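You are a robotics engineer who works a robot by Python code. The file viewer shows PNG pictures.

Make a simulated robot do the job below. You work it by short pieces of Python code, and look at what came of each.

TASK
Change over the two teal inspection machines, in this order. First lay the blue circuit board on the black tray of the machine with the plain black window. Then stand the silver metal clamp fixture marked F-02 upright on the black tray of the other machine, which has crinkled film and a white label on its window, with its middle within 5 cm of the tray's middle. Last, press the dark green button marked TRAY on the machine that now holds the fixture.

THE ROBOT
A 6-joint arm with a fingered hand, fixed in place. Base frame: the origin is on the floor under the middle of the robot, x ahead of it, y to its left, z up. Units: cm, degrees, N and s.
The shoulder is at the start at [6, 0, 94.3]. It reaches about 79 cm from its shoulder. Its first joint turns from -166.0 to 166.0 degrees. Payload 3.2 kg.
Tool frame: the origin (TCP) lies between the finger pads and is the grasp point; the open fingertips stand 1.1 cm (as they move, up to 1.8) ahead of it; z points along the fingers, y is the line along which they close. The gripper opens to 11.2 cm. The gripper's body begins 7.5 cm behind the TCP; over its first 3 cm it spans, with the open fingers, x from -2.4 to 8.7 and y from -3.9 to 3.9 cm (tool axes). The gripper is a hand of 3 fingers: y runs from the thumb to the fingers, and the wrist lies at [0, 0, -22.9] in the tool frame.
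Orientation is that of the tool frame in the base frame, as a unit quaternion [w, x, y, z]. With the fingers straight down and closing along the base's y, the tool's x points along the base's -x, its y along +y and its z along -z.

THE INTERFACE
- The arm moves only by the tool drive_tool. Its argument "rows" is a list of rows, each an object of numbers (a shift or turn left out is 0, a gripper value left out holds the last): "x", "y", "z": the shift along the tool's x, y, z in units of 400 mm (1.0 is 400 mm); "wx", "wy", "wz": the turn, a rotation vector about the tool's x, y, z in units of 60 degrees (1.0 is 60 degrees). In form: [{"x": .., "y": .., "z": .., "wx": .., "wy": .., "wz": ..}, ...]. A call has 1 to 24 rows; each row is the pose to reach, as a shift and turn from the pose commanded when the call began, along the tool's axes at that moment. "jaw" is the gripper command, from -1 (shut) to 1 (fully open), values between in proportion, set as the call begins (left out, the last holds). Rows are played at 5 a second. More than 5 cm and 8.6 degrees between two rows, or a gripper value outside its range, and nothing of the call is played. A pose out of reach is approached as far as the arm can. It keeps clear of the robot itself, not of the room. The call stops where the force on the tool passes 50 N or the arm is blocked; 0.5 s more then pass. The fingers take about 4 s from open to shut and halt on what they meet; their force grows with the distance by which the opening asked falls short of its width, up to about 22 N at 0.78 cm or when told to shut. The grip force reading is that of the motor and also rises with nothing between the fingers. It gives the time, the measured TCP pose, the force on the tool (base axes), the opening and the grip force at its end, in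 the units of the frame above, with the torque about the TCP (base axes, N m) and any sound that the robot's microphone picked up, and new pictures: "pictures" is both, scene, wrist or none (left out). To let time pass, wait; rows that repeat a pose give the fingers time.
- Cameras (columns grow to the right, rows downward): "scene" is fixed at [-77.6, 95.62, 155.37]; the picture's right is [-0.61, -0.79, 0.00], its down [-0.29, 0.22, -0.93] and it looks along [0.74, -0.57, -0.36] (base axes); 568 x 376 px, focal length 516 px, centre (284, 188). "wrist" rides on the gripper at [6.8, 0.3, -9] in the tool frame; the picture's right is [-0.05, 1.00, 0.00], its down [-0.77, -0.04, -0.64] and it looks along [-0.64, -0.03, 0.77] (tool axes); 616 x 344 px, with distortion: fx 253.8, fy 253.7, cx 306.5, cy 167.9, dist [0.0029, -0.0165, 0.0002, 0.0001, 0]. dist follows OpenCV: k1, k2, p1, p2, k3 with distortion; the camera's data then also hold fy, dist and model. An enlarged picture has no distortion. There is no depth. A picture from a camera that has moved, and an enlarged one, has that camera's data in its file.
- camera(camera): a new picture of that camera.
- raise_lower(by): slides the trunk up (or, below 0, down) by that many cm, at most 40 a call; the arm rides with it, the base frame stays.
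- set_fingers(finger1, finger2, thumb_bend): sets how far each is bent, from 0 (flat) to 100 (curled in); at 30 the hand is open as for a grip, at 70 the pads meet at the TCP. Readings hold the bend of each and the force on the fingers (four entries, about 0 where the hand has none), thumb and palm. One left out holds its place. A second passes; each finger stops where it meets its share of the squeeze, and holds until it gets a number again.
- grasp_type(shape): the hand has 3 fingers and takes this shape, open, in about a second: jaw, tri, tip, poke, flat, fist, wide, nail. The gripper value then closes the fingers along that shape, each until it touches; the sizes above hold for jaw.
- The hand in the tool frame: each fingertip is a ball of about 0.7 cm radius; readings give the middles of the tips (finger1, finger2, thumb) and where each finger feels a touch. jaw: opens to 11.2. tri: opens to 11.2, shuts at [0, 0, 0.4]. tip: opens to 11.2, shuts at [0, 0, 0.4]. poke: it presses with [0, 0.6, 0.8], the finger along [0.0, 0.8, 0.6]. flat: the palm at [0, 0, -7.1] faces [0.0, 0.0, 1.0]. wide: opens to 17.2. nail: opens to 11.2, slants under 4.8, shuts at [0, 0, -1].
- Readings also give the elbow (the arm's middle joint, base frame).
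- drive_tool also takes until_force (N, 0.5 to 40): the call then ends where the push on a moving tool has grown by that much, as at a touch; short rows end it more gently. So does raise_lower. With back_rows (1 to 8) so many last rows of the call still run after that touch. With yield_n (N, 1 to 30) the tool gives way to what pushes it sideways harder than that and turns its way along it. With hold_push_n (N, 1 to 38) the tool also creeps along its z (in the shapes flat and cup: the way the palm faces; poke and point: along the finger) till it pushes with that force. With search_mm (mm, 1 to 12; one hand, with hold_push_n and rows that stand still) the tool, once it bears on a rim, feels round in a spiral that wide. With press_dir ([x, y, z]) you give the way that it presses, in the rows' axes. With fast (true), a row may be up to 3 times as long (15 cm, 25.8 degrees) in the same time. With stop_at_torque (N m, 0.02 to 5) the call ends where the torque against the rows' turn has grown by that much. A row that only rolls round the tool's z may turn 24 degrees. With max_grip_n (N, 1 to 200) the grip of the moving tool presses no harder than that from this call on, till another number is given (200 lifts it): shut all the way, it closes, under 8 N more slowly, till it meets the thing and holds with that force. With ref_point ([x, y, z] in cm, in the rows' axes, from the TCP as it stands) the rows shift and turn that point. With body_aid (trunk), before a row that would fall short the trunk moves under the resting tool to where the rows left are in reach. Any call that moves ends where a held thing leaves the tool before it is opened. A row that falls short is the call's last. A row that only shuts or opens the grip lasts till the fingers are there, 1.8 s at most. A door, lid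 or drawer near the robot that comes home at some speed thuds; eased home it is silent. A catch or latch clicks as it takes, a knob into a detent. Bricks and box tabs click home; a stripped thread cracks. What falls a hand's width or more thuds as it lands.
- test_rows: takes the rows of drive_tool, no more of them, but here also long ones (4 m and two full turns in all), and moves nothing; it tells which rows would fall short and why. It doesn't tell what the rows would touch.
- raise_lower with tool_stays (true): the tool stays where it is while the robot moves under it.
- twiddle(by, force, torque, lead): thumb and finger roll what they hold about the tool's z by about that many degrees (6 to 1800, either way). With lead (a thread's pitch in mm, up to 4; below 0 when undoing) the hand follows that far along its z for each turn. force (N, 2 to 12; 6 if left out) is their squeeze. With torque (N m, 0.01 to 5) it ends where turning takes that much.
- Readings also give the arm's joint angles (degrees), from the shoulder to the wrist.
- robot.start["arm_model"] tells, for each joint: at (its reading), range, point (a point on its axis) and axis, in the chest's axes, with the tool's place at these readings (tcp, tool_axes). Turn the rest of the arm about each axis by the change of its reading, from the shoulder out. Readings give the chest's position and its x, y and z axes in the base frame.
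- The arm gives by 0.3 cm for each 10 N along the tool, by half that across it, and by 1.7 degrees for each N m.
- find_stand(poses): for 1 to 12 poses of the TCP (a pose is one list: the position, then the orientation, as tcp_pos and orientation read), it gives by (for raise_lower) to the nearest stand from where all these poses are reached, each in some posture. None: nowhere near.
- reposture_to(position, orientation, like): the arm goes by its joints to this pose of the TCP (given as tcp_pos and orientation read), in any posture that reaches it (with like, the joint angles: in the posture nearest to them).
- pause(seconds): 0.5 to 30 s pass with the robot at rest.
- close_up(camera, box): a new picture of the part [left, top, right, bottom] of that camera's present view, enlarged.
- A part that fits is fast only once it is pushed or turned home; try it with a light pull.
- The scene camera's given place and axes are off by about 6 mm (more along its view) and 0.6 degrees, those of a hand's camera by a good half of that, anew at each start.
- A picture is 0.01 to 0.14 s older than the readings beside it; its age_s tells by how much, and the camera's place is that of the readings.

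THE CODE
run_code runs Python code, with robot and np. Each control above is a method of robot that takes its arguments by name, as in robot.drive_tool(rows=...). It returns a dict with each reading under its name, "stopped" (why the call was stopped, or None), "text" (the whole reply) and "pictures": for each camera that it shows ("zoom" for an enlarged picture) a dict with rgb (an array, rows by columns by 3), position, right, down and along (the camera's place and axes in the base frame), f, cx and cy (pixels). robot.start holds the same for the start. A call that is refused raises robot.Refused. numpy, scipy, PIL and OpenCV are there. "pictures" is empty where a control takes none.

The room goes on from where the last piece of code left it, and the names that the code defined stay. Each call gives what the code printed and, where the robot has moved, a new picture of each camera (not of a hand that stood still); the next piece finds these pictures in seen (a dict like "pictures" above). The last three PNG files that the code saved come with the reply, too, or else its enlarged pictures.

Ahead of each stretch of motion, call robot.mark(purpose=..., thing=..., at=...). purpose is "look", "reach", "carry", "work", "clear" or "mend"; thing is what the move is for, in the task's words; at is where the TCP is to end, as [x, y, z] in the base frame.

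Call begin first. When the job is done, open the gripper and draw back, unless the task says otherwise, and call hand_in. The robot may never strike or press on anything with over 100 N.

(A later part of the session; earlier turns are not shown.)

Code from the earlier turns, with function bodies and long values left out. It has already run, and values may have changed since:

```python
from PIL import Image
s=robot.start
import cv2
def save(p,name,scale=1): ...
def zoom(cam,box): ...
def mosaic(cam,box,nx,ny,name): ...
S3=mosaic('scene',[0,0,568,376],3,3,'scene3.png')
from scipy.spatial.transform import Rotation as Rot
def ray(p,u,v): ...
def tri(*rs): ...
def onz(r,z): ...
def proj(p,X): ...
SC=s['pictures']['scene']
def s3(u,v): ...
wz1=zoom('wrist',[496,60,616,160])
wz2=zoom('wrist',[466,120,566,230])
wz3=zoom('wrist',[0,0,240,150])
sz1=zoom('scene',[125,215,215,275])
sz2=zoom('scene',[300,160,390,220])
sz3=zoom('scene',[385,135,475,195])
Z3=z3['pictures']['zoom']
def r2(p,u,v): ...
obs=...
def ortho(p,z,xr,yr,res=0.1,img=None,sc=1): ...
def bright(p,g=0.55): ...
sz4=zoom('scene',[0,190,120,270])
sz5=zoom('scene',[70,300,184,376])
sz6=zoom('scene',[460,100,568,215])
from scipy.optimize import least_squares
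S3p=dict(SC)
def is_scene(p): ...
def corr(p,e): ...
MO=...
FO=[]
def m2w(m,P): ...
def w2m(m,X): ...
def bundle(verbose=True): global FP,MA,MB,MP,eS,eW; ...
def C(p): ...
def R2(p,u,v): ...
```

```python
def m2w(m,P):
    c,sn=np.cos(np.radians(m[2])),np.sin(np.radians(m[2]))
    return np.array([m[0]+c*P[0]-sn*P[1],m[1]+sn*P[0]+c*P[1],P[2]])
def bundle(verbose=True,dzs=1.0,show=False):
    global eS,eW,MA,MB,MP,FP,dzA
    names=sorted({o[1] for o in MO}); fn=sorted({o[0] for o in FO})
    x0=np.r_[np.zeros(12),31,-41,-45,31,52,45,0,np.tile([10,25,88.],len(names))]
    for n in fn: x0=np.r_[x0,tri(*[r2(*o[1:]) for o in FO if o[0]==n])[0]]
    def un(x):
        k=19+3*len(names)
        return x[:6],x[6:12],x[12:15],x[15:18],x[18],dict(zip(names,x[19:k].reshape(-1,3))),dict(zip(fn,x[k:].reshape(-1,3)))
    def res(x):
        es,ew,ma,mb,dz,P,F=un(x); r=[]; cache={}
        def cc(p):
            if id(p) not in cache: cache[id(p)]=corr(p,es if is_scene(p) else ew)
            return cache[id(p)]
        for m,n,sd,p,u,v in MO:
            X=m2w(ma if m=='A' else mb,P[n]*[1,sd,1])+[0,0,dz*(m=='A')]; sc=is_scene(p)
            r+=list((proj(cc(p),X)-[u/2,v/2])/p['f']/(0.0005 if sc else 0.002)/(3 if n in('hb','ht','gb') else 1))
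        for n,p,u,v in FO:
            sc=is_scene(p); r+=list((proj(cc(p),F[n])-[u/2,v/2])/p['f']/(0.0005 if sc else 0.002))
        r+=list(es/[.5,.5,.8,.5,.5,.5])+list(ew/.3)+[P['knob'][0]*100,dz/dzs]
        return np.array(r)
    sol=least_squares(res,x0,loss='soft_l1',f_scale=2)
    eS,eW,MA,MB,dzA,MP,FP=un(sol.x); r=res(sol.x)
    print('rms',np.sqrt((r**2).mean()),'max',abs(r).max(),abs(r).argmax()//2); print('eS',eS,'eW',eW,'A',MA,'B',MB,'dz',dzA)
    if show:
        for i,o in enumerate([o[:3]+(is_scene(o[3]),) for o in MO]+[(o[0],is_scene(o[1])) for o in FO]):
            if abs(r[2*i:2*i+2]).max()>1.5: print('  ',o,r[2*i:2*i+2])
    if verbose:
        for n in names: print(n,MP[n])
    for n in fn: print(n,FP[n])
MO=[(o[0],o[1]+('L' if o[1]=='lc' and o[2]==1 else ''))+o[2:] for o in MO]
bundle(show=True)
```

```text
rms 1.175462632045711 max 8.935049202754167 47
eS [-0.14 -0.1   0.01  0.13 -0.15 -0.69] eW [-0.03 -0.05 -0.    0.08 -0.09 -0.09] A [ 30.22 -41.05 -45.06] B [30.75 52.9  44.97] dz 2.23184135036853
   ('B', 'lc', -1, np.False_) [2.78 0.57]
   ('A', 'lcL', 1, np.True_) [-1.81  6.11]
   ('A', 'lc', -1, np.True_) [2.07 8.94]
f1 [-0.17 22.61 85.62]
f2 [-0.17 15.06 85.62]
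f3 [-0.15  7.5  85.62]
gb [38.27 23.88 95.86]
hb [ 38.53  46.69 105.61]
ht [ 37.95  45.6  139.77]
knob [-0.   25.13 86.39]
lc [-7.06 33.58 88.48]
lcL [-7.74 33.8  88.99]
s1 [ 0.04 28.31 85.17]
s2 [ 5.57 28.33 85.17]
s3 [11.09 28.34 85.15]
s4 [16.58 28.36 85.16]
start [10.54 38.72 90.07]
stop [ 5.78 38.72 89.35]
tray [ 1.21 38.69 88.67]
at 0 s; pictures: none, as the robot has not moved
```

```python
MO=[o for o in MO if not o[1].startswith('lc')]
FO=[(n,)+o for n in('bs1','bc1','bs2') for o in obs[n]]
bundle(show=True,dzs=3)
zb=FP['bc1'][2]
for n,uv in dict(FR=(482,95),BR=(210,93),BL=(74,295),FL=(386,298)).items():
    X=onz(ray(C(Z3),*uv),zb); print(n,X,w2m(MB,X))
# tray back corner
for uv,z in (((466,363),85.1),((428,355),85.1),((0,712),85.1),((520,350),85.17)):
    print(uv,w2m(MB,onz(R2(sz4,*uv),z)))
for z in (83,83.5,84): print(z,w2m(MB,onz(R2(sz4,470,398),z)), w2m(MB,onz(ray(C(Z3),376,311),z)),w2m(MB,onz(ray(C(Z3),374,289),zb+.1)))
# fixture
for n,a,b in (('front top',(178,521),(20,350)),('foot front',(166,645),(122,316)),('foot back',(141,505),(95,570))):
    X,e=tri(R2(sz3,*a),R2(wz3,*b)); print(n,X,e,w2m(MA,X))
```

```text
rms 0.2527273629165091 max 1.3182336370509482 52
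eS [-0.15 -0.1  -0.    0.18 -0.18 -0.66] eW [-0.04 -0.05  0.   -0.11 -0.   -0.02] A [ 30.27 -40.89 -45.16] B [30.86 52.95 44.98] dz 2.201574388833401
f1 [-0.17 22.61 85.76]
f2 [-0.17 15.07 85.75]
f3 [-0.14  7.54 85.74]
gb [38.21 23.77 96.09]
hb [ 38.53  46.65 105.82]
ht [ 37.93  45.56 139.96]
knob [-0.   25.12 86.53]
s1 [ 0.04 28.3  85.33]
s2 [ 5.56 28.32 85.34]
s3 [11.09 28.34 85.33]
s4 [16.59 28.35 85.35]
start [10.61 38.7  90.22]
stop [ 5.81 38.7  89.51]
tray [ 1.21 38.66 88.84]
bc1 [54.9  41.63 84.93]
bs1 [54.82 42.51 85.04]
bs2 [62.57 52.73 85.06]
FR [55.03 41.68 84.93] [  9.13 -25.06  84.93]
BR [63.44 52.9  84.93] [ 23.01 -23.07  84.93]
BL [47.29 64.96 84.93] [20.11 -3.12 84.93]
FL [38.76 53.69 84.93] [ 6.1  -5.06 84.93]
(466, 363) [ 45.84 -27.75  85.1 ]
(428, 355) [ 47.42 -28.12  85.1 ]
(0, 712) [46.07 -4.17 85.1 ]
(520, 350) [ 44.54 -28.83  85.17]
83 [ 46.95 -29.27  83.  ] [ 7.54 -6.95 83.  ] [ 6.88 -5.57 85.03]
83.5 [ 46.3  -28.33  83.5 ] [ 7.17 -6.17 83.5 ] [ 6.88 -5.57 85.03]
84 [ 45.66 -27.39  84.  ] [ 6.8  -5.38 84.  ] [ 6.88 -5.57 85.03]
front top [ 41.73 -48.5   90.42] [0.28, 0.28] [13.48  2.76 90.42]
foot front [ 41.98 -49.08  86.46] [0.0, 0.0] [14.06  2.53 86.46]
foot back [ 50.74 -57.78  86.57] [0.05, 0.05] [26.41  2.6  86.57]
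at 0 s; pictures: none, as the robot has not moved
```

```python
def onplane(r,m,ax,val):
    o,d=r; a=w2m(m,o); b=w2m(m,o+d)-a; return a+b*(val-a[ax])/b[ax]
for uv in ((263,204),(350,205),(368,172)):
    print('hs base',w2m(MB,onz(ray(C(Z3),*uv),zb)))
for z in (86.2,86.5,86.8):
    print(z,[w2m(MB,onz(ray(C(Z3),*uv),z))[:2] for uv in ((281,146),(366,146),(349,180),(263,178))])
for z in (99,100,101,102):
    print(z,[w2m(MA,onz(R2(sz3,*uv),z))[:2] for uv in ((444,162),(461,207),(915,185),(943,232),(406,163),(428,222),(980,247))],w2m(MA,onz(R2(sz3,692,175),z+.6)))
AM=s['arm_model']; J=[0,1,3,4,5,6]
q0=np.array(AM['at'])[J]; PT=np.array(AM['point'])[J]; AX=np.array(AM['axis'])[J]; AX/=np.linalg.norm(AX,axis=1)[:,None]; RG=np.array(AM['range'])[J]
def fk(q,h=94.37,full=False):
    R=np.eye(3);t=np.array([0.04,0.09,h]);pts=[]
    for i in range(6):
        pts.append(R@PT[i]+t)
        Ri=Rot.from_rotvec(AX[i]*np.radians(q[i]-q0[i])).as_matrix()
        t=t+R@(PT[i]-Ri@PT[i]);R=R@Ri
    p=R@np.array(AM['tcp'])+t; Rt=R@np.array(AM['tool_axes']).T
    return (p,Rt,pts) if full else (p,Rt)
print(fk(q0)); print([np.linalg.norm(PT[i+1]-PT[i]) for i in range(5)])
print(fk([0,90,2,0,0,0],full=True))
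```

```text
hs base [ 15.31 -12.42  84.93]
hs base [ 11.17 -12.98  84.93]
hs base [ 11.63 -16.25  84.93]
86.2 [array([ 15.82, -15.9 ]), array([ 11.73, -16.55]), array([ 11.16, -13.14]), array([ 15.29, -12.69])]
86.5 [array([ 15.55, -15.37]), array([ 11.48, -16.02]), array([ 10.91, -12.62]), array([ 15.02, -12.17])]
86.8 [array([ 15.28, -14.84]), array([ 11.23, -15.48]), array([ 10.66, -12.1 ]), array([ 14.76, -11.65])]
99 [array([24.39, -5.42]), array([19.59, -5.44]), array([ 24.38, -19.45]), array([ 19.46, -19.46]), array([24.08, -4.25]), array([17.83, -4.3 ]), array([ 18.08, -20.28])] [ 22.19 -12.48  99.6 ]
100 [array([20.9 , -4.97]), array([16.18, -4.99]), array([ 20.89, -18.75]), array([ 16.06, -18.76]), array([20.59, -3.82]), array([14.45, -3.87]), array([ 14.7 , -19.57])] [ 18.7 -11.9 100.6]
101 [array([17.41, -4.52]), array([12.77, -4.54]), array([ 17.39, -18.06]), array([ 12.65, -18.06]), array([17.1 , -3.39]), array([11.08, -3.44]), array([ 11.32, -18.86])] [ 15.21 -11.32 101.6 ]
102 [array([13.92, -4.07]), array([ 9.36, -4.09]), array([ 13.9 , -17.36]), array([  9.24, -17.36]), array([13.62, -2.96]), array([ 7.7 , -3.01]), array([  7.94, -18.15])] [ 11.72 -10.74 102.6 ]
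(array([ 39.94,  -5.89, 113.55]), array([[-1.,  0.,  0.],
       [ 0.,  1.,  0.],
       [-0.,  0., -1.]]))
[np.float64(15.230003282993737), np.float64(29.770436678020022), np.float64(9.019168476084703), np.float64(17.760681293238722), np.float64(7.000071428207001)]
(array([84.7 ,  0.09, 92.66]), array([[ 0.  ,  0.04,  1.  ],
       [ 1.  ,  0.  , -0.  ],
       [-0.  ,  1.  , -0.04]]), [array([ 6.04,  0.09, 79.15]), array([ 6.04,  0.08, 94.38]), array([35.62,  0.08, 90.99]), array([44.09,  0.08, 94.08]), array([61.84,  0.08, 93.46]), array([68.84,  0.09, 93.21])])
at 0 s; pictures: none, as the robot has not moved
```

```python
def Rq(q): return Rot.from_quat([q[1],q[2],q[3],q[0]]).as_matrix()
def qR(R):
    x,y,z,w=Rot.from_matrix(R).as_quat(); return [float(w),float(x),float(y),float(z)]
def Rz(a): return Rot.from_euler('z',a,degrees=True).as_matrix()
def Rx(a): return Rot.from_euler('x',a,degrees=True).as_matrix()
def Ry(a): return Rot.from_euler('y',a,degrees=True).as_matrix()
def Rtop(yaw,th,psi=0):
    c,sn=np.cos(np.radians(th)),np.sin(np.radians(th))
    return Rz(yaw)@Rx(-psi)@np.array([[c,0,sn],[0,-1,0],[sn,0,-c]]).T
def ik(p,R,q,h):
    def f(x):
        a,b=fk(x,h); return np.r_[a-p,20*Rot.from_matrix(b@R.T).as_rotvec()]
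    so=least_squares(f,np.clip(q,RG[:,0]+.01,RG[:,1]-.01),bounds=(RG[:,0],RG[:,1])); return so.x,float(np.linalg.norm(so.fun))
def torows(P,p0,R0):
    rows=[]
    for p,R in P:
        d=R0.T@(p-p0)/40; w=np.degrees(Rot.from_matrix(R0.T@R).as_rotvec())/60
        rows.append(dict(zip(('x','y','z','wx','wy','wz'),map(float,np.r_[d,w]))))
    return rows
def steps(P,p0,R0):
    Q=[(p0,R0)]+list(P)
    return max(np.linalg.norm(b[0]-a[0]) for a,b in zip(Q,Q[1:])),max(np.degrees(Rot.from_matrix(a[1].T@b[1]).magnitude()) for a,b in zip(Q,Q[1:]))
def ease(n,a=3,b=3):
    v=np.ones(n)
    for i in range(a): v[i]=min(v[i],(i+1)/(a+1))
    for i in range(b): v[n-1-i]=min(v[n-1-i],(i+1)/(b+1))
    return np.cumsum(v)/v.sum()
hs=m2w(MB,[13.4,-14.4,85.9]); print(hs)
H=104.37
for th in (33,34,35,36,38):
    R=Rtop(44.5,th,6); p=hs-R[:,2]*0.9
    print(th,ik(p,R,[-50,80,10,-15,60,75],H), robot.find_stand(poses=[list(map(float,p))+qR(R)])['text'])
Rg=Rtop(44.5,35,6); pg=hs-Rg[:,2]*0.9
ppre=pg+np.array([-2.5,-2.8,7.5])
qp,e=ik(ppre,Rg,[-50,80,10,-15,60,75],H); print(qp,e)
P=[fk(q0+(qp-q0)*t,H) for t in ease(24,2,3)]
print(steps(P,*fk(q0,H))); print(np.array([p for p,R in P]))
```

```text
[50.52 52.24 85.9 ]
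33 (array([-52.84,  77.76,  23.14, -27.72,  55.55,  87.87]), 1.4203822658854398e-12) by: None
34 (array([-52.86,  74.9 ,  29.73, -27.33,  50.08,  90.97]), 9.634331514589731e-10) by: None
35 (array([-52.89,  73.02,  34.24, -27.32,  45.93,  93.5 ]), 1.2828925498172606e-11) by: None
36 (array([-52.92,  71.56,  37.88, -27.55,  42.34,  95.87]), 4.5077405944593836e-11) by: None
38 (array([-52.96,  69.33,  43.75, -28.7 ,  36.07, 100.63]), 6.5651885172806085e-12) by: None
[-53.23  53.95  57.24 -27.81  41.6   97.01] 1.0069567747797078e-13
(np.float64(4.204603602595979), np.float64(9.110390098399712))
[[ 40.33  -5.73 123.14]
 [ 41.15  -5.35 122.33]
 [ 42.48  -4.65 121.12]
 [ 43.92  -3.76 119.89]
 [ 45.44  -2.64 118.66]
 [ 47.    -1.28 117.4 ]
 [ 48.57   0.33 116.11]
 [ 50.1    2.22 114.8 ]
 [ 51.56   4.38 113.46]
 [ 52.9    6.8  112.08]
 [ 54.09   9.47 110.68]
 [ 55.07  12.38 109.25]
 [ 55.82  15.51 107.8 ]
 [ 56.31  18.82 106.33]
 [ 56.51  22.28 104.85]
 [ 56.4   25.86 103.37]
 [ 55.96  29.51 101.89]
 [ 55.19  33.19 100.42]
 [ 54.07  36.87  98.97]
 [ 52.62  40.51  97.55]
 [ 50.85  44.05  96.15]
 [ 49.31  46.63  95.13]
 [ 48.19  48.31  94.46]
 [ 47.6   49.13  94.13]]
at 0 s; pictures: scene, wrist
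```

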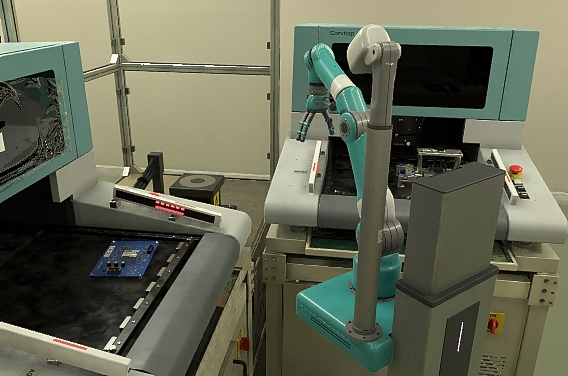

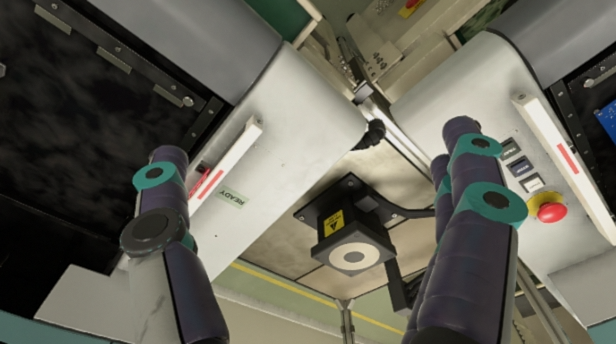

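```python
p0=np.array(s['tcp_pos']);R0=Rq(s['orientation'])
def fs(p,R): return robot.find_stand(poses=[list(map(float,p))+qR(R)])['text']
print(fs(p0,R0), fs(ppre,Rg))
for th in (35,38,40,42,45,50,60):
    R=Rtop(44.5,th,6); p=hs-R[:,2]*0.9
    print(th,ik(p,R,[-50,70,40,-15,60,75],H)[0],fs(p,R))
Rm=Rtop(110,10)
for th in (35,40,45):
    R=Rtop(44.5,th,6); p=hs-R[:,2]*0.9
    print(robot.test_rows(rows=torows([(np.array([50,15,105.]),Rm),(ppre,R),(p,R)],p0,R0))['text'])
```

```text
by: 10.0 by: 10.0
35 [-52.89  73.02  34.24 -27.32  45.93  93.5 ] by: None
38 [-52.96  69.33  43.75 -28.7   36.07 100.63] by: None
40 [-53.01  67.66  48.51 -30.87  30.55 105.87] by: None
42 [-53.05  66.36  52.56 -34.4   25.58 112.09] by: 10.0
45 [-53.1   64.92  57.71 -43.75  19.1  124.86] by: 10.0
50 [-53.16  63.53  64.52 -79.85  12.43 164.42] by: 0.0
60 [-53.34  65.46  61.55 -88.54  12.79 172.  ] by: 0.0
would fall short: row 1, 3 (row 1: joint 5 at its end (1 is at the shoulder); short by 6.5 cm and 19.0 degrees; the last pose is in reach with the trunk moved by 5.0 cm; with body_aid the robot looks for a place from which the rows are in reach)
fingertips at the last pose, as now bent (base frame): [[55.2, 48.3, 87.5], [54.1, 47.0, 86.3], [45.9, 56.5, 85.7]]
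would fall short: row 1 (row 1: joint 5 at its end (1 is at the shoulder); short by 6.5 cm and 19.0 degrees; another posture of the arm reaches the last pose; with body_aid the robot looks for a place from which the rows are in reach)
fingertips at the last pose, as now bent (base frame): [[55.2, 48.2, 87.5], [54.2, 47.0, 86.3], [45.9, 56.5, 85.7]]
would fall short: row 1 (row 1: joint 5 at its end (1 is at the shoulder); short by 6.5 cm and 19.0 degrees; another posture of the arm reaches the last pose; with body_aid the robot looks for a place from which the rows are in reach)
fingertips at the last pose, as now bent (base frame): [[55.1, 48.2, 87.6], [54.2, 47.1, 86.2], [45.9, 56.4, 85.6]]
at 0 s; pictures: scene, wrist
```

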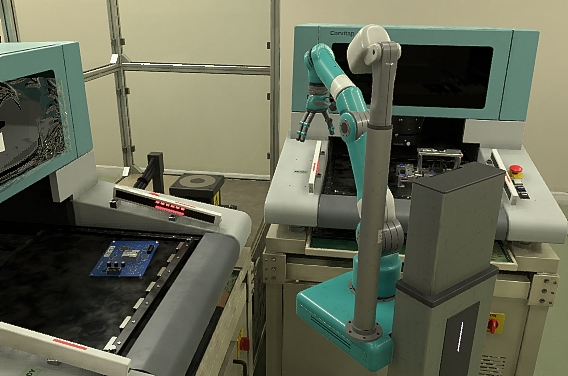

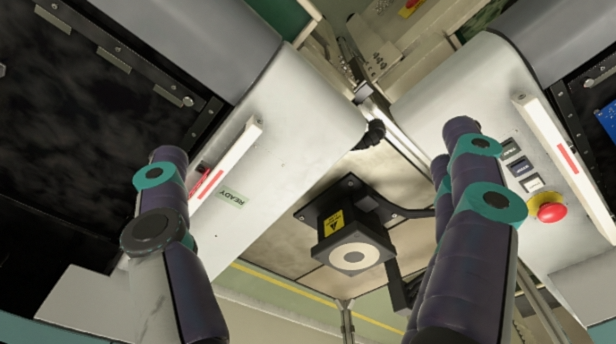

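```python
from scipy.interpolate import PchipInterpolator
from scipy.spatial.transform import RotationSpline, Slerp
SH=np.array([6.04,0.09])
st=dict(r=s)
def upd(r):
    st['r']=r; return r
def cur(): r=st['r']; return np.array(r['tcp_pos'],float),Rq(r['orientation'])
def curq(): return np.array(st['r']['joint angles'])[J]
def curh(): return st['r']['chest position'][2]
def brief(r):
    for k in ('stopped','time_s','tcp_pos','orientation','contact_force','ft_torque','finger_gap','grip_force','bend','finger forces','fingertips','joint angles','chest position'): print(k,r.get(k))
    for k in r:
        if k not in s and k!='pictures': print(k,r[k])
def path(W,vmax=4.0,wmax=7.5,cyl=True,a=2,b=3,start=None):
    W=[start or cur()]+list(W); Pp=np.array([w[0] for w in W],float)
    if cyl:
        az=np.unwrap(np.arctan2(Pp[:,1]-SH[1],Pp[:,0]-SH[0])); Cc=np.c_[az,np.hypot(*(Pp[:,:2]-SH).T),Pp[:,2]]
    else: az=np.zeros(len(W)); Cc=Pp
    Rs=Rot.from_matrix([Rz(-np.degrees(x))@w[1] for x,w in zip(az,W)])
    L=[max(np.linalg.norm(Pp[i+1]-Pp[i])/vmax,np.degrees(Rot.from_matrix(W[i][1].T@W[i+1][1]).magnitude())/wmax,1e-3) for i in range(len(W)-1)]
    T=np.r_[0,np.cumsum(L)]; fp=PchipInterpolator(T,Cc)
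    Qs=Rs.as_quat()
    for i in range(1,len(Qs)):
        if Qs[i]@Qs[i-1]<0: Qs[i]*=-1
    fq=PchipInterpolator(T,Qs)
    def ev(t):
        c=fp(t); R=Rot.from_quat(fq(t)).as_matrix()
        if cyl: return np.array([SH[0]+c[1]*np.cos(c[0]),SH[1]+c[1]*np.sin(c[0]),c[2]]),Rz(np.degrees(c[0]))@R
        return c,R
    tt=np.linspace(0,T[-1],300); E=[ev(t) for t in tt]
    dl=[max(np.linalg.norm(y[0]-x[0])/vmax,np.degrees(Rot.from_matrix(x[1].T@y[1]).magnitude())/wmax) for x,y in zip(E,E[1:])]
    S=np.r_[0,np.cumsum(dl)]; n=max(1,int(np.ceil(S[-1])))
    n=max(n,a,b)
    while np.diff(np.r_[0,ease(n,a,b)]).max()*S[-1]>1.0001: n+=1
    return [ev(np.interp(u*S[-1],S,tt)) for u in ease(n,a,b)]
def check(P,q=None,h=None,show=True):
    q=curq() if q is None else q; h=h or curh()
    for i,(p,R) in enumerate(P):
        q,e=ik(p,R,q,h)
        if show: print(i,p.round(1),q.round(0),round(e,2))
    return q
def gap2jaw(g): return float(2*g/11.2-1)
def go(P,**kw):
    P=list(P); r=None
    n=int(np.ceil(len(P)/24)); m=int(np.ceil(len(P)/n))
    for i in range(0,len(P),m):
        r=upd(robot.drive_tool(rows=torows(P[i:i+m],*cur()),**kw))
        if r['stopped']: break
    return r
robot.mark(purpose='reach',thing='blue circuit board',at=list(map(float,pg)))
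brief(upd(robot.raise_lower(by=9,tool_stays=True)))
Rg=Rtop(44.5,34,6); pg=hs-Rg[:,2]*0.9; ppre=pg+np.array([-2.2,-2.5,7.0])
Rmid=Rz(22)@Ry(-17)@Rtop(90,0)
P=path([(np.array([52,18.5,107.]),Rmid),(ppre,Rg)],4.2,7.6); check(P); print(steps(P,*cur()))
t=robot.test_rows(rows=torows(P,*cur())); print(t['text'])
```

```text
stopped None
time_s 1.9
tcp_pos [39.87, -6.09, 113.31]
orientation [0.002, 0.001, 1.0, 0.001]
contact_force [-0.1, 0.1, 0.2]
ft_torque [-0.03, 0.0, 0.02]
finger_gap 11.2
grip_force 0.0
bend [30.0, 30.0, 30.0]
finger forces [0.0, 0.1, 0.0, 0.0, 0.0, 0.1]
fingertips [[1.01, 6.19, 0.52], [-0.98, 6.19, 0.55], [-0.02, -6.23, 0.36]]
joint angles [10.0, 9.9, 0.0, 77.3, -37.1, 113.3, -137.2]
chest position [-0.07, 0.02, 103.0]
0 [ 40.4  -5.6 113.2] [  10.   10.   77.  -36.  112. -134.] 0.0
1 [ 41.4  -4.6 113. ] [   8.   11.   77.  -35.  110. -126.] 0.0
2 [ 42.8  -2.9 112.7] [   5.   12.   76.  -33.  107. -115.] 0.0
3 [ 44.2  -1.1 112.3] [   3.   13.   75.  -31.  104. -104.] 0.0
4 [ 45.6   0.9 111.9] [ -0.  14.  75. -29. 101. -92.] 0.0
5 [ 46.9   3.  111.3] [ -3.  16.  75. -28.  97. -81.] 0.0
6 [ 48.1   5.5 110.7] [ -7.  17.  74. -27.  93. -68.] 0.0
7 [ 49.3   8.3 109.9] [-10.  19.  73. -26.  90. -56.] 0.0
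8 [ 50.5  11.6 109. ] [-14.  22.  72. -25.  86. -43.] 0.0
9 [ 51.4  15.4 107.9] [-19.  25.  70. -24.  83. -31.] 0.0
10 [ 52.1  19.3 106.8] [-23.  28.  67. -23.  80. -21.] 0.0
11 [ 52.5  23.1 105.5] [-26.  31.  65. -21.  76. -11.] 0.0
12 [ 52.6  27.  104.2] [-30.  34.  64. -20.  72.   1.] 0.0
13 [ 52.4  30.6 102.7] [-34.  37.  63. -20.  68.  13.] 0.0
14 [ 52.1  34.  101.3] [-37.  39.  62. -19.  64.  25.] 0.0
15 [51.6 37.1 99.9] [-40.  42.  61. -19.  60.  37.] 0.0
16 [50.9 40.1 98.5] [-43.  45.  60. -20.  56.  50.] 0.0
17 [50.2 42.9 97.1] [-46.  47.  58. -22.  53.  62.] 0.0
18 [49.3 45.6 95.7] [-49.  50.  56. -23.  50.  74.] 0.0
19 [48.6 47.5 94.7] [-51.  53.  54. -25.  48.  84.] 0.0
20 [48.2 48.8 94. ] [-52.  55.  53. -27.  48.  90.] 0.0
21 [47.9 49.4 93.6] [-53.  55.  52. -27.  47.  93.] 0.0
(np.float64(4.0683364198138765), np.float64(7.363439706447858))
every row is in reach
fingertips at the last pose, as now bent (base frame): [[53.0, 45.9, 94.5], [51.9, 44.7, 93.4], [43.7, 54.1, 92.8]]
at 2 s; pictures: scene, wrist
```

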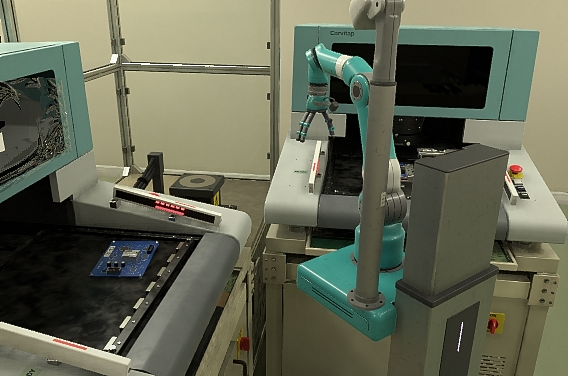

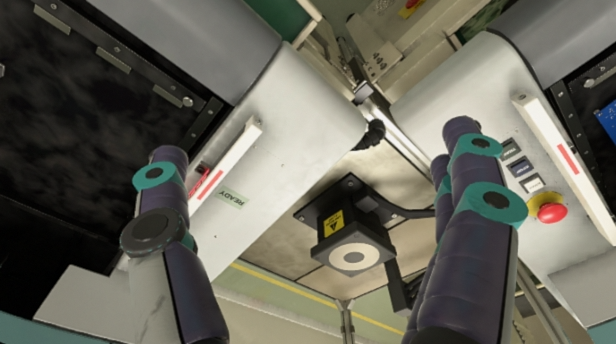

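```python
r=go(P,jaw=gap2jaw(5.0)); brief(r); print(ppre,qR(Rg))
wb=zoom('wrist',[130,20,490,222]); save(wb,'wb.png',2)
sb=zoom('scene',[80,190,200,285]); save(sb,'sb.png',2)
```

```text
stopped None
time_s 6.7
tcp_pos [47.84, 49.39, 93.61]
orientation [-0.063, 0.878, 0.377, 0.288]
contact_force [0.0, 0.0, -0.5]
ft_torque [0.0, -0.03, 0.02]
finger_gap 5.01
grip_force 0.0
bend [52.0, 52.0, 52.0]
finger forces [0.0, 0.0, 0.1, 0.0, 0.1, 0.0]
fingertips [[0.98, 3.13, 0.45], [-0.94, 3.15, 0.4], [0.09, -3.26, 0.34]]
joint angles [-53.1, 55.9, 0.0, 50.7, -27.5, 48.1, 92.4]
chest position [-0.08, 0.02, 102.99]
joints allow a turn about the tool's z of [80.0, -260.0]
[47.91 49.44 93.64] [-0.06423193150072051, 0.8780918769134207, 0.37576943022702397, 0.28918203606242643]
at 7 s; pictures: scene, wrist, wb.png, sb.png
```

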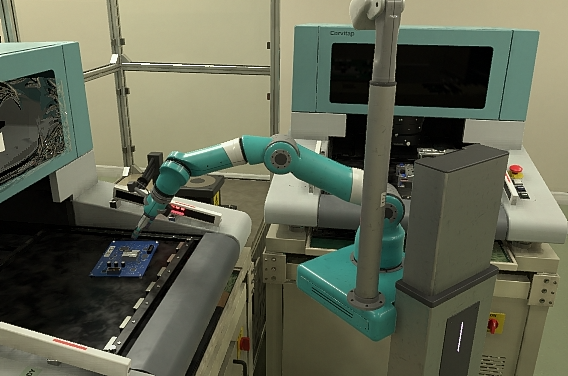

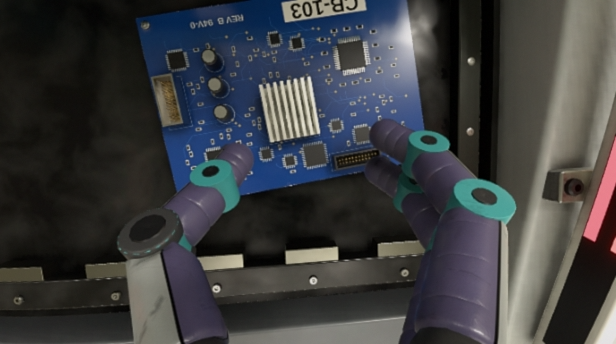

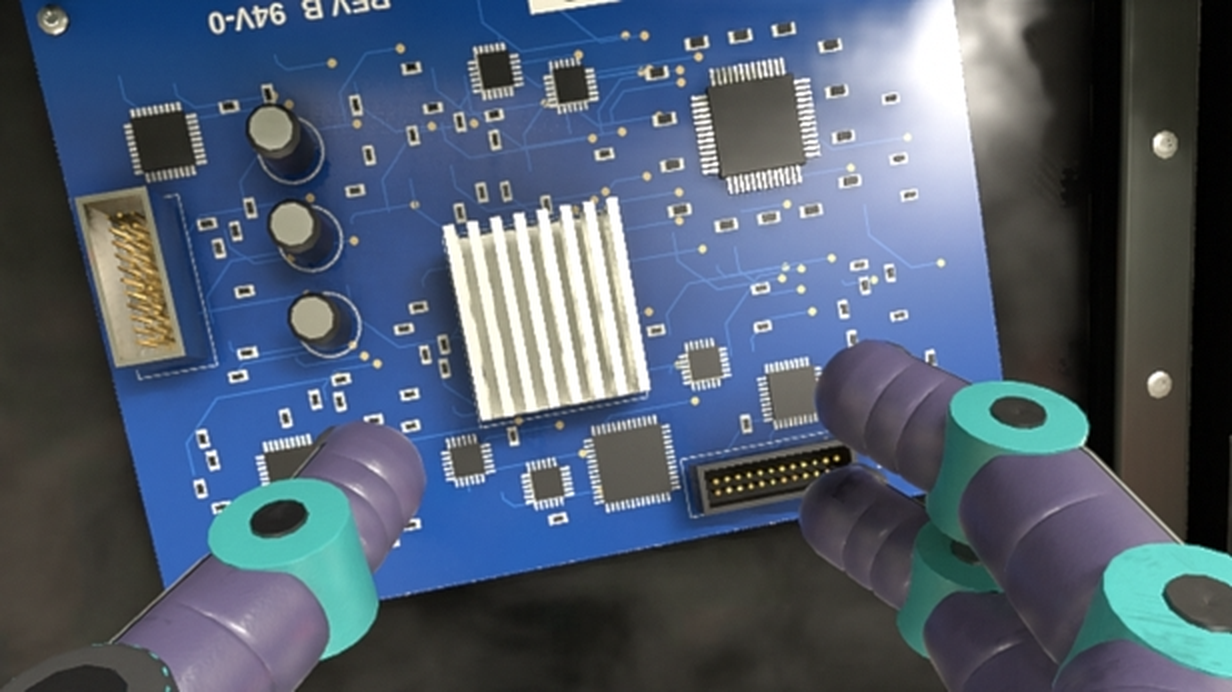

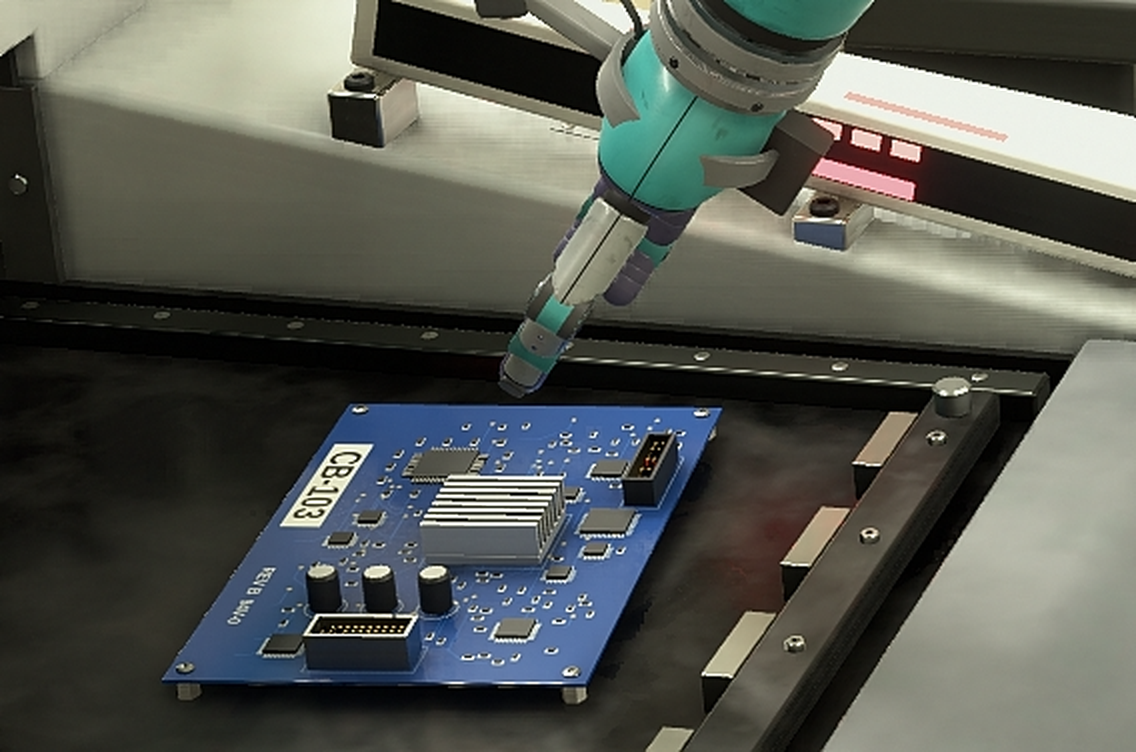

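```python
def und(p):
    return p
wraw=seen['wrist']
def rawuv(p,u,v):
    K=np.array([[p['f'],0,p['cx']],[0,p['fy'],p['cy']],[0,0,1]])
    x,y=cv2.undistortPoints(np.array([[[u,v]]],float),K,np.array(p['dist']))[0,0]
    return 2*(p['cx']+p['f']*x),2*(p['cy']+p['fy']*y)
FO+=[('hBL',wb,443,226),('hBR',wb,617,197),('hFR',wb,649,389),('hFL',wb,480,419),('hBL',sb,421,527),('hBR',sb,451,475),('hFR',sb,563,476),('hFL',sb,538,529),
('bs3',wb,53,19),('bs3',sb,185,667),('c1',wb,270,129),('c2',wb,292,222),('c3',wb,312,317),('c1',sb,320,572),('c2',sb,377,572),('c3',sb,433,573),('lab',wb,531,14),('lab',sb,318,526)]
MO+=[('B','s4',-1,wb,1165,144),('B','s3',-1,wb,1159,384),('B','f1',-1,wraw)+rawuv(wraw,404.5,272),('B','f2',-1,wraw)+rawuv(wraw,313,281),('B','f3',-1,wraw)+rawuv(wraw,217,289)]
bundle(show=True,dzs=3)
hc=np.mean([FP[k] for k in('hBL','hBR','hFR','hFL')],0); e1=FP['hBL']+FP['hBR']-FP['hFL']-FP['hFR']; e2=FP['hBL']-FP['hBR']+FP['hFL']-FP['hFR']
print(hc,np.linalg.norm(e1)/2,np.linalg.norm(e2)/2,np.degrees(np.arctan2(e1[1],e1[0])))
bcn=np.array([onz(ray(C(Z3),*uv),FP['lab'][2]) for uv in ((482,95),(210,93),(74,295),(386,298))]); print(bcn,bcn.mean(0))
```

```text
rms 0.3146596497725991 max 1.2952255060905267 74
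eS [-0.1  -0.2   1.04  0.2  -0.15 -0.62] eW [-0.07 -0.11 -0.06 -0.07  0.05  0.02] A [ 30.16 -40.58 -45.22] B [30.79 52.55 44.94] dz 2.1640031463374996
f1 [-0.15 22.43 86.05]
f2 [-0.18 14.95 86.07]
f3 [-0.16  7.52 86.06]
gb [37.91 23.59 96.33]
hb [ 38.23  46.3  105.99]
ht [ 37.63  45.22 139.87]
knob [ 0.   24.94 86.83]
s1 [ 0.04 28.09 85.64]
s2 [ 5.52 28.11 85.65]
s3 [10.97 28.14 85.67]
s4 [16.43 28.16 85.69]
start [10.54 38.41 90.48]
stop [ 5.78 38.41 89.77]
tray [ 1.22 38.38 89.1 ]
bc1 [54.63 41.3  85.25]
bs1 [54.56 42.17 85.36]
bs2 [62.25 52.31 85.39]
bs3 [47.35 63.6  85.36]
c1 [48.65 58.47 86.63]
c2 [47.56 56.96 86.64]
c3 [46.39 55.44 86.63]
hBL [49.57 54.68 86.75]
hBR [52.43 52.47 86.85]
hFL [47.13 51.51 86.72]
hFR [49.99 49.33 86.88]
lab [54.41 56.63 85.25]
[49.78 52.   86.8 ] 3.9887664313002222 3.6126405910124157 52.28964356660274
[[54.78 41.35 85.25]
 [63.14 52.47 85.25]
 [47.11 64.45 85.25]
 [38.62 53.28 85.25]] [50.91 52.89 85.25]
at 7 s; pictures: none, as the robot has not moved
```

```python
byaw=52.8; bd=np.array([np.cos(np.radians(byaw)),np.sin(np.radians(byaw)),0]); bl=np.cross([0,0,1],bd)
tips=np.array([[0.98,2.45,0.45],[-0.95,2.45,0.4],[0.09,-2.55,0.34]])
zb=85.25
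for yaw,th,psi in ((57,32,6),(57,33,6),(58,34,6)):
    R=Rtop(yaw,th,psi); T=tips@R.T; mid=(T[0]+T[1])/4+T[2]/2
    p=hc+0.35*bd-mid; p[2]=zb+0.72-T[:,2].min()
    X=p+T-hc; print(p,np.c_[X@bd,X@bl,p[2]+T[:,2]-zb],ik(p,R,curq(),curh()))
    print(robot.test_rows(rows=torows([(p+[0,0,2.5],R),(p,R),(p+[0,0,-.4],R)],*cur()))['text'])
```

```text
[49.87 52.06 86.55] [[ 1.35 -2.37  1.69]
 [-0.3  -2.6   0.72]
 [ 0.18  2.49  0.8 ]] (array([-50.38,  74.65,  26.48, -16.47,  54.15,  68.34]), 5.321044830620879e-13)
every row is in reach
fingertips at the last pose, as now bent (base frame): [[53.1, 51.5, 86.8], [52.3, 50.0, 85.8], [47.3, 54.2, 85.7]]
[49.87 52.05 86.56] [[ 1.34 -2.37  1.72]
 [-0.29 -2.6   0.72]
 [ 0.18  2.49  0.81]] (array([-50.31,  72.34,  31.83, -14.95,  49.36,  69.67]), 1.1479842962463776e-13)
every row is in reach
fingertips at the last pose, as now bent (base frame): [[53.1, 51.5, 86.8], [52.3, 50.0, 85.8], [47.3, 54.2, 85.7]]
[49.87 52.05 86.57] [[ 1.37 -2.35  1.75]
 [-0.24 -2.61  0.72]
 [ 0.13  2.48  0.83]] (array([-50.01,  70.62,  35.93, -12.53,  45.34,  68.8 ]), 3.451578177378471e-11)
every row is in reach
fingertips at the last pose, as now bent (base frame): [[53.1, 51.5, 86.9], [52.3, 50.0, 85.8], [47.3, 54.1, 85.7]]
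at 7 s; pictures: scene, wrist
```

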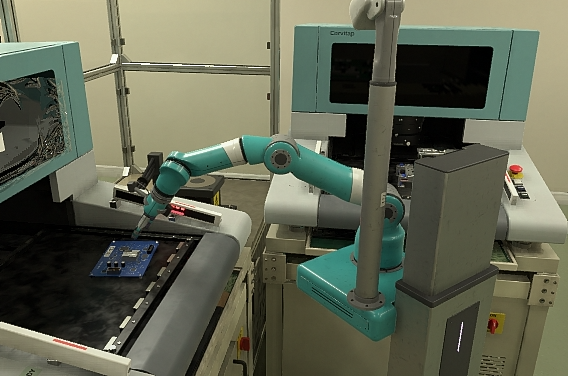

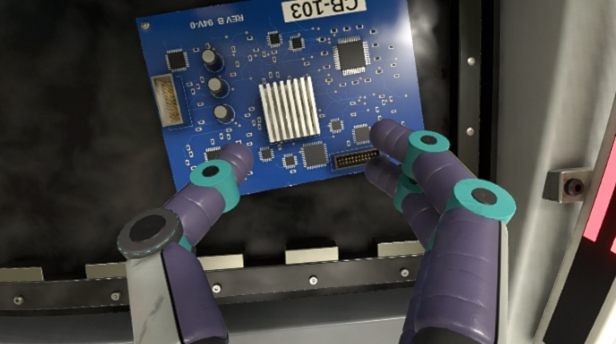

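```python
Rg=Rtop(57,32,6); T=tips@Rg.T; mid=(T[0]+T[1])/4+T[2]/2
pg=hc+0.35*bd-mid; pg[2]=zb+0.72-T[:,2].min()
robot.mark(purpose='reach',thing='blue circuit board',at=list(map(float,pg)))
P=path([(pg+[0,0,2.6],Rg),(pg+[0,0,0.5],Rg)],0.5,2.0,cyl=False,a=1,b=2)+[(pg+[0,0,z],Rg) for z in (0.37,0.25,0.12,0,-0.1)]
print(len(P))
r=go(P,until_force=2.5); brief(r); print(pg)
sb2=zoom('scene',[85,215,175,285]); save(sb2,'sb.png',2)
```

```text
23
stopped None
time_s 11.6
tcp_pos [49.88, 52.26, 86.66]
orientation [-0.087, 0.838, 0.467, 0.269]
contact_force [0.0, 0.7, -0.5]
ft_torque [0.0, 0.0, 0.01]
finger_gap 5.01
grip_force 0.1
bend [52.0, 52.0, 52.0]
finger forces [0.0, 0.0, 0.0, 0.0, 0.0, 0.0]
fingertips [[0.98, 3.13, 0.45], [-0.94, 3.15, 0.4], [0.09, -3.26, 0.34]]
joint angles [-50.6, 76.4, 0.0, 22.9, -17.4, 55.9, 68.5]
chest position [-0.07, 0.03, 102.99]
joints allow a turn about the tool's z of [100.0, -240.0]
[49.87 52.06 86.55]
at 12 s; pictures: scene, wrist, sb.png
```

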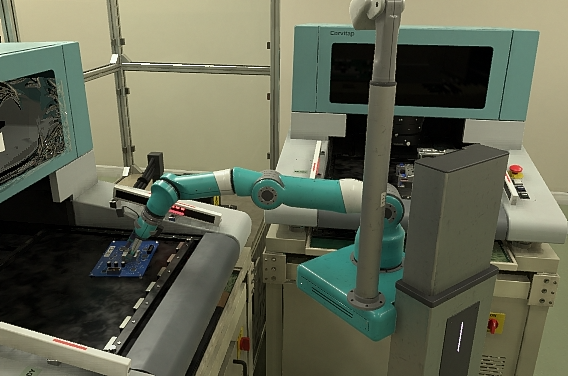

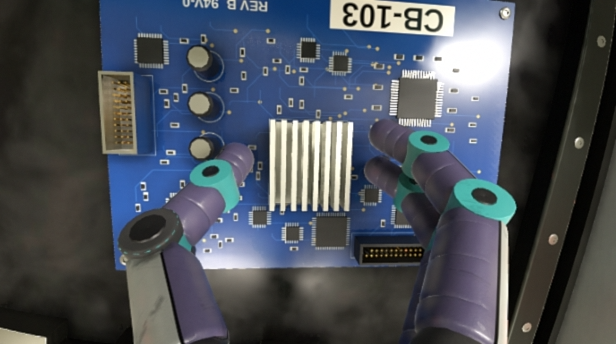

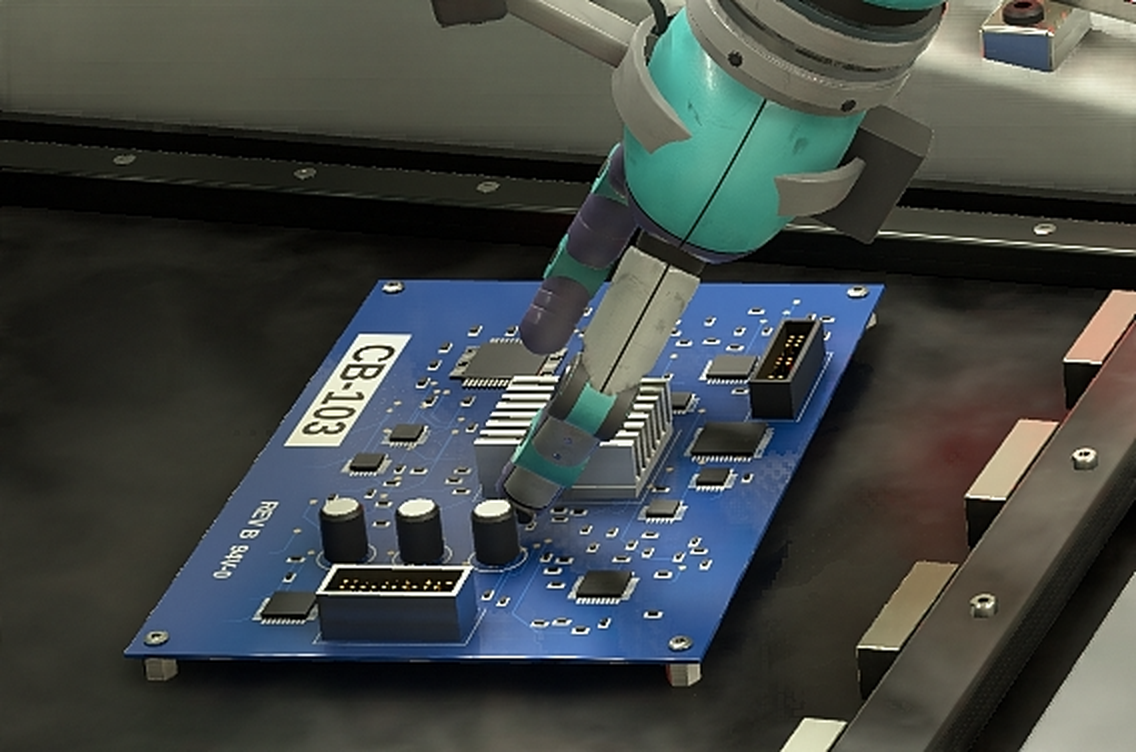

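```python
wc=zoom('wrist',[130,20,490,222]); save(wc,'wb.png',2)
for k in ('hBL','hBR','hFR','hFL','c1','c2','c3','lab'): print(k,2*proj(C(wc),FP[k]))
p,R=cur()
for t in r['fingertips']:
    X=p+R@t; print(X,2*proj(C(wc),X),2*proj(C(sb2),X))
```

```text
hBL [485.67 341.89]
hBR [768.94 352.64]
hFR [751.52 654.1 ]
hFL [480.71 649.43]
c1 [237.35 127.93]
c2 [243.84 285.23]
c3 [246.39 440.38]
lab [688.28  29.87]
[53.05 51.44 87.13] [859.26 389.55] [544.4  346.64]
[52.25 50.   86.16] [841.89 508.4 ] [612.8  376.32]
[47.34 54.25 86.08] [373.85 468.88] [526.2  499.57]
at 12 s; pictures: wb.png
```

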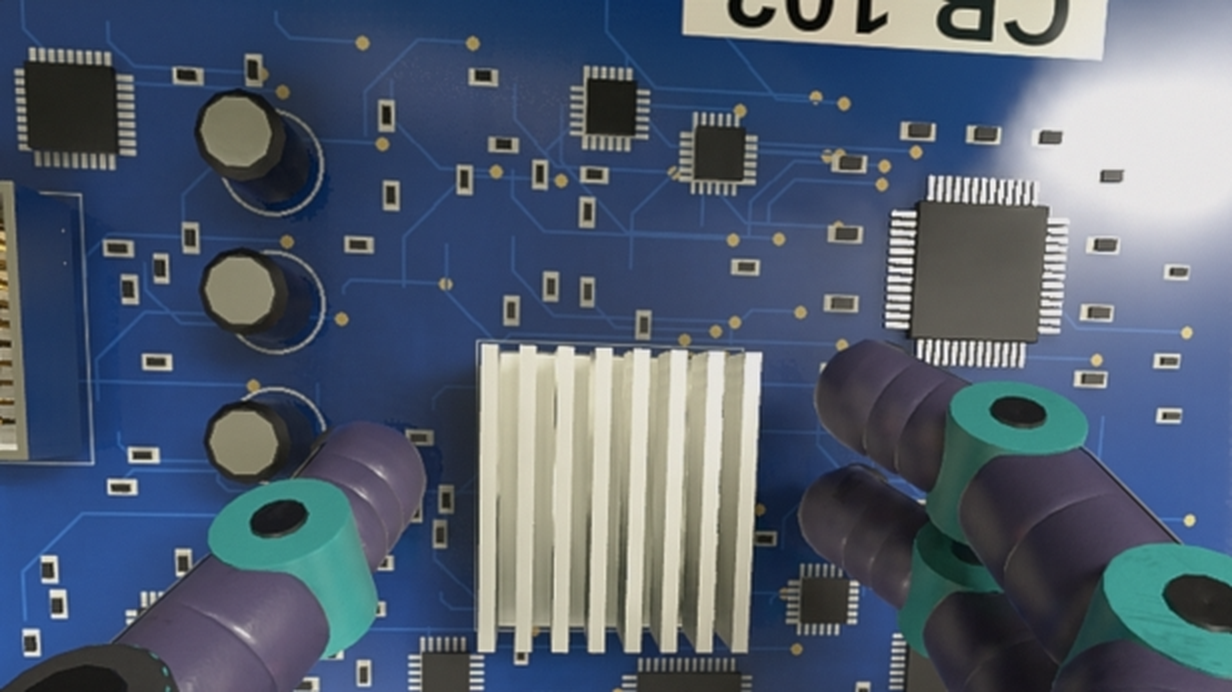

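```python
p,R=cur(); p1=p+[0,0,-0.13]-0.15*bd
r=go([(p1,R)]*5,jaw=-1,max_grip_n=18); brief(r)
sb2=zoom('scene',[85,215,175,285]); save(sb2,'sb.png',2)
```

```text
stopped None
time_s 13.1
tcp_pos [49.86, 52.09, 86.5]
orientation [-0.087, 0.837, 0.467, 0.271]
contact_force [-1.0, 0.0, 0.7]
ft_torque [-0.04, -0.07, -0.01]
finger_gap 2.91
grip_force 16.2
bend [61.0, 59.0, 59.0]
finger forces [7.8, 7.1, 0.0, 0.1, 13.0, 0.1]
fingertips [[1.02, 2.04, 0.47], [-1.01, 2.19, 0.48], [-0.05, -2.3, 0.33]]
joint angles [-50.6, 74.5, 0.0, 27.1, -16.7, 53.1, 69.5]
chest position [-0.09, 0.02, 102.99]
mean force [-0.21, -0.03, 0.6]
touch [[0.89, 1.89, 0.98], [-0.94, 1.69, 0.45], [-0.17, -1.78, 0.42]]
joints allow a turn about the tool's z of [100.0, -240.0]
at 13 s; pictures: scene, wrist, sb.png
```

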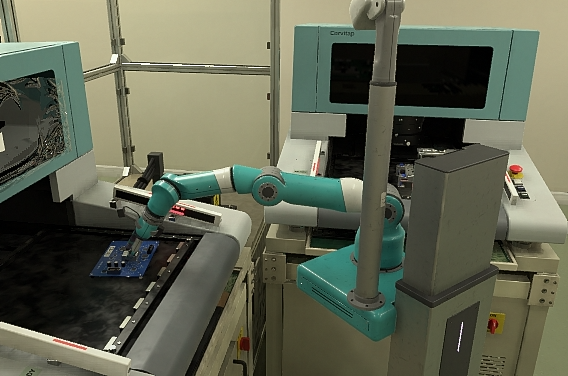

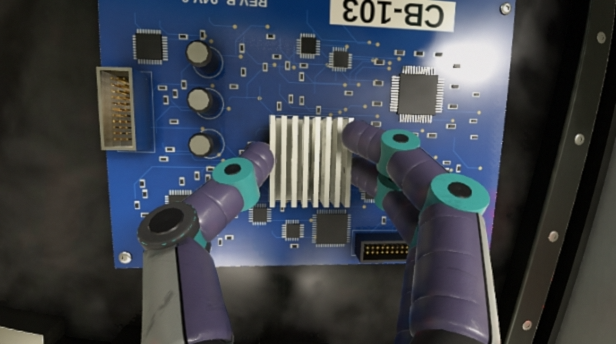

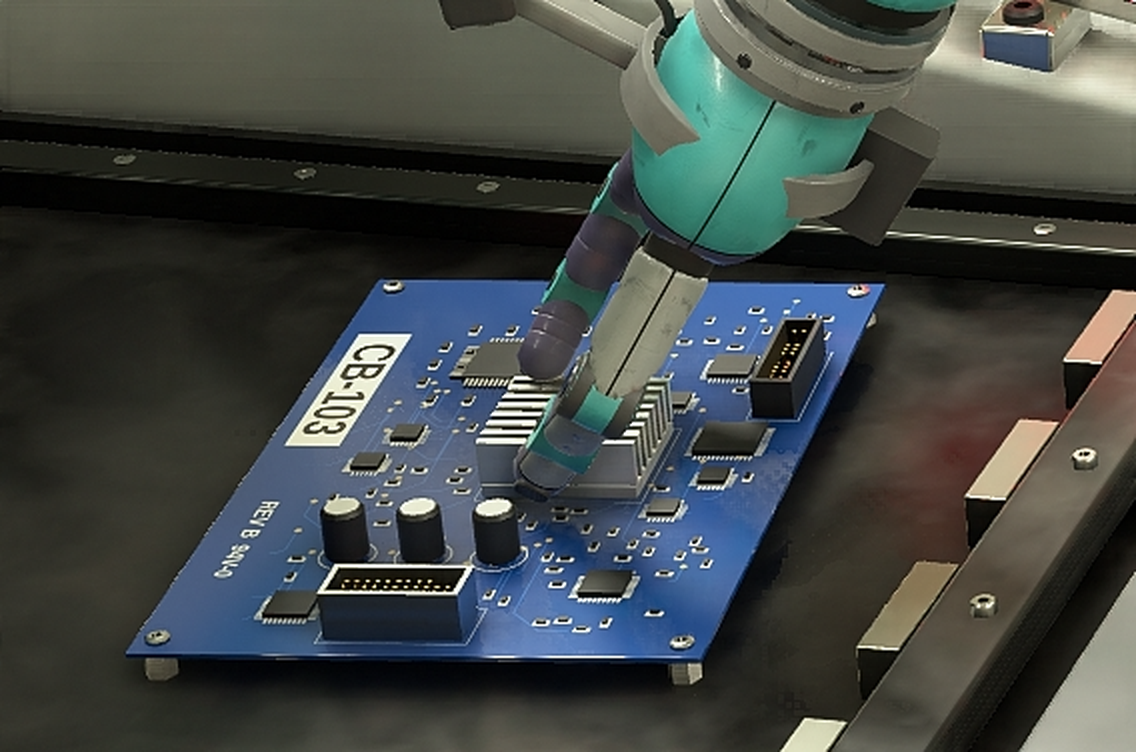

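```python
pG,RG_=cur()
bc0=np.array([50.91,52.89,85.25]); boff=RG_.T@(bc0-pG)
turn=MA[2]-byaw
Rpl=Rz(turn)@RG_; bc1=m2w(MA,[17,15.7,85.25+dzA]); ppl=bc1-Rpl@boff; print(ppl)
robot.mark(purpose='carry',thing='blue circuit board',at=list(map(float,ppl)))
P=path([(pG+[0,0,1.5]-0.1*bd,RG_),(pG+[0,0,7]-2.0*bd+0.5*bl,RG_)],1.5,5,cyl=False,a=3,b=1); check(P)
r=go(P); brief(r)
sb2=zoom('scene',[75,185,195,285]); save(sb2,'sb.png',2)
```

```text
[ 52.63 -40.44  88.66]
0 [49.9 52.1 86.9] [-51.  73.  29. -16.  52.  70.] 0.0
1 [49.8 52.  87.6] [-51.  72.  29. -17.  53.  70.] 0.0
2 [49.7 51.9 88.7] [-51.  71.  30. -17.  54.  69.] 0.0
3 [49.5 51.7 90.1] [-51.  68.  33. -17.  54.  69.] 0.0
4 [49.1 51.4 91.5] [-51.  65.  36. -17.  53.  70.] 0.0
5 [48.6 51.  92.9] [-51.  62.  40. -17.  53.  70.] 0.0
6 [48.3 50.8 93.5] [-51.  60.  42. -17.  52.  71.] 0.0
stopped None
time_s 14.9
tcp_pos [48.33, 50.81, 93.48]
orientation [-0.089, 0.836, 0.471, 0.266]
contact_force [1.0, 0.1, -1.3]
ft_torque [-0.01, 0.0, -0.01]
finger_gap 2.88
grip_force 18.1
bend [61.0, 59.0, 60.0]
finger forces [6.9, 9.9, 0.1, 0.1, 16.5, 0.0]
fingertips [[1.02, 2.04, 0.47], [-1.01, 2.19, 0.48], [0.02, -2.15, 0.37]]
joint angles [-50.9, 60.8, 0.0, 40.6, -16.8, 53.6, 69.3]
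chest position [-0.07, 0.02, 102.99]
touch [[0.93, 1.95, 1.12], [-0.79, 1.78, 0.36], [0.0, -1.72, 0.4]]
joints allow a turn about the tool's z of [100.0, -240.0]
at 15 s; pictures: scene, wrist, sb.png
```

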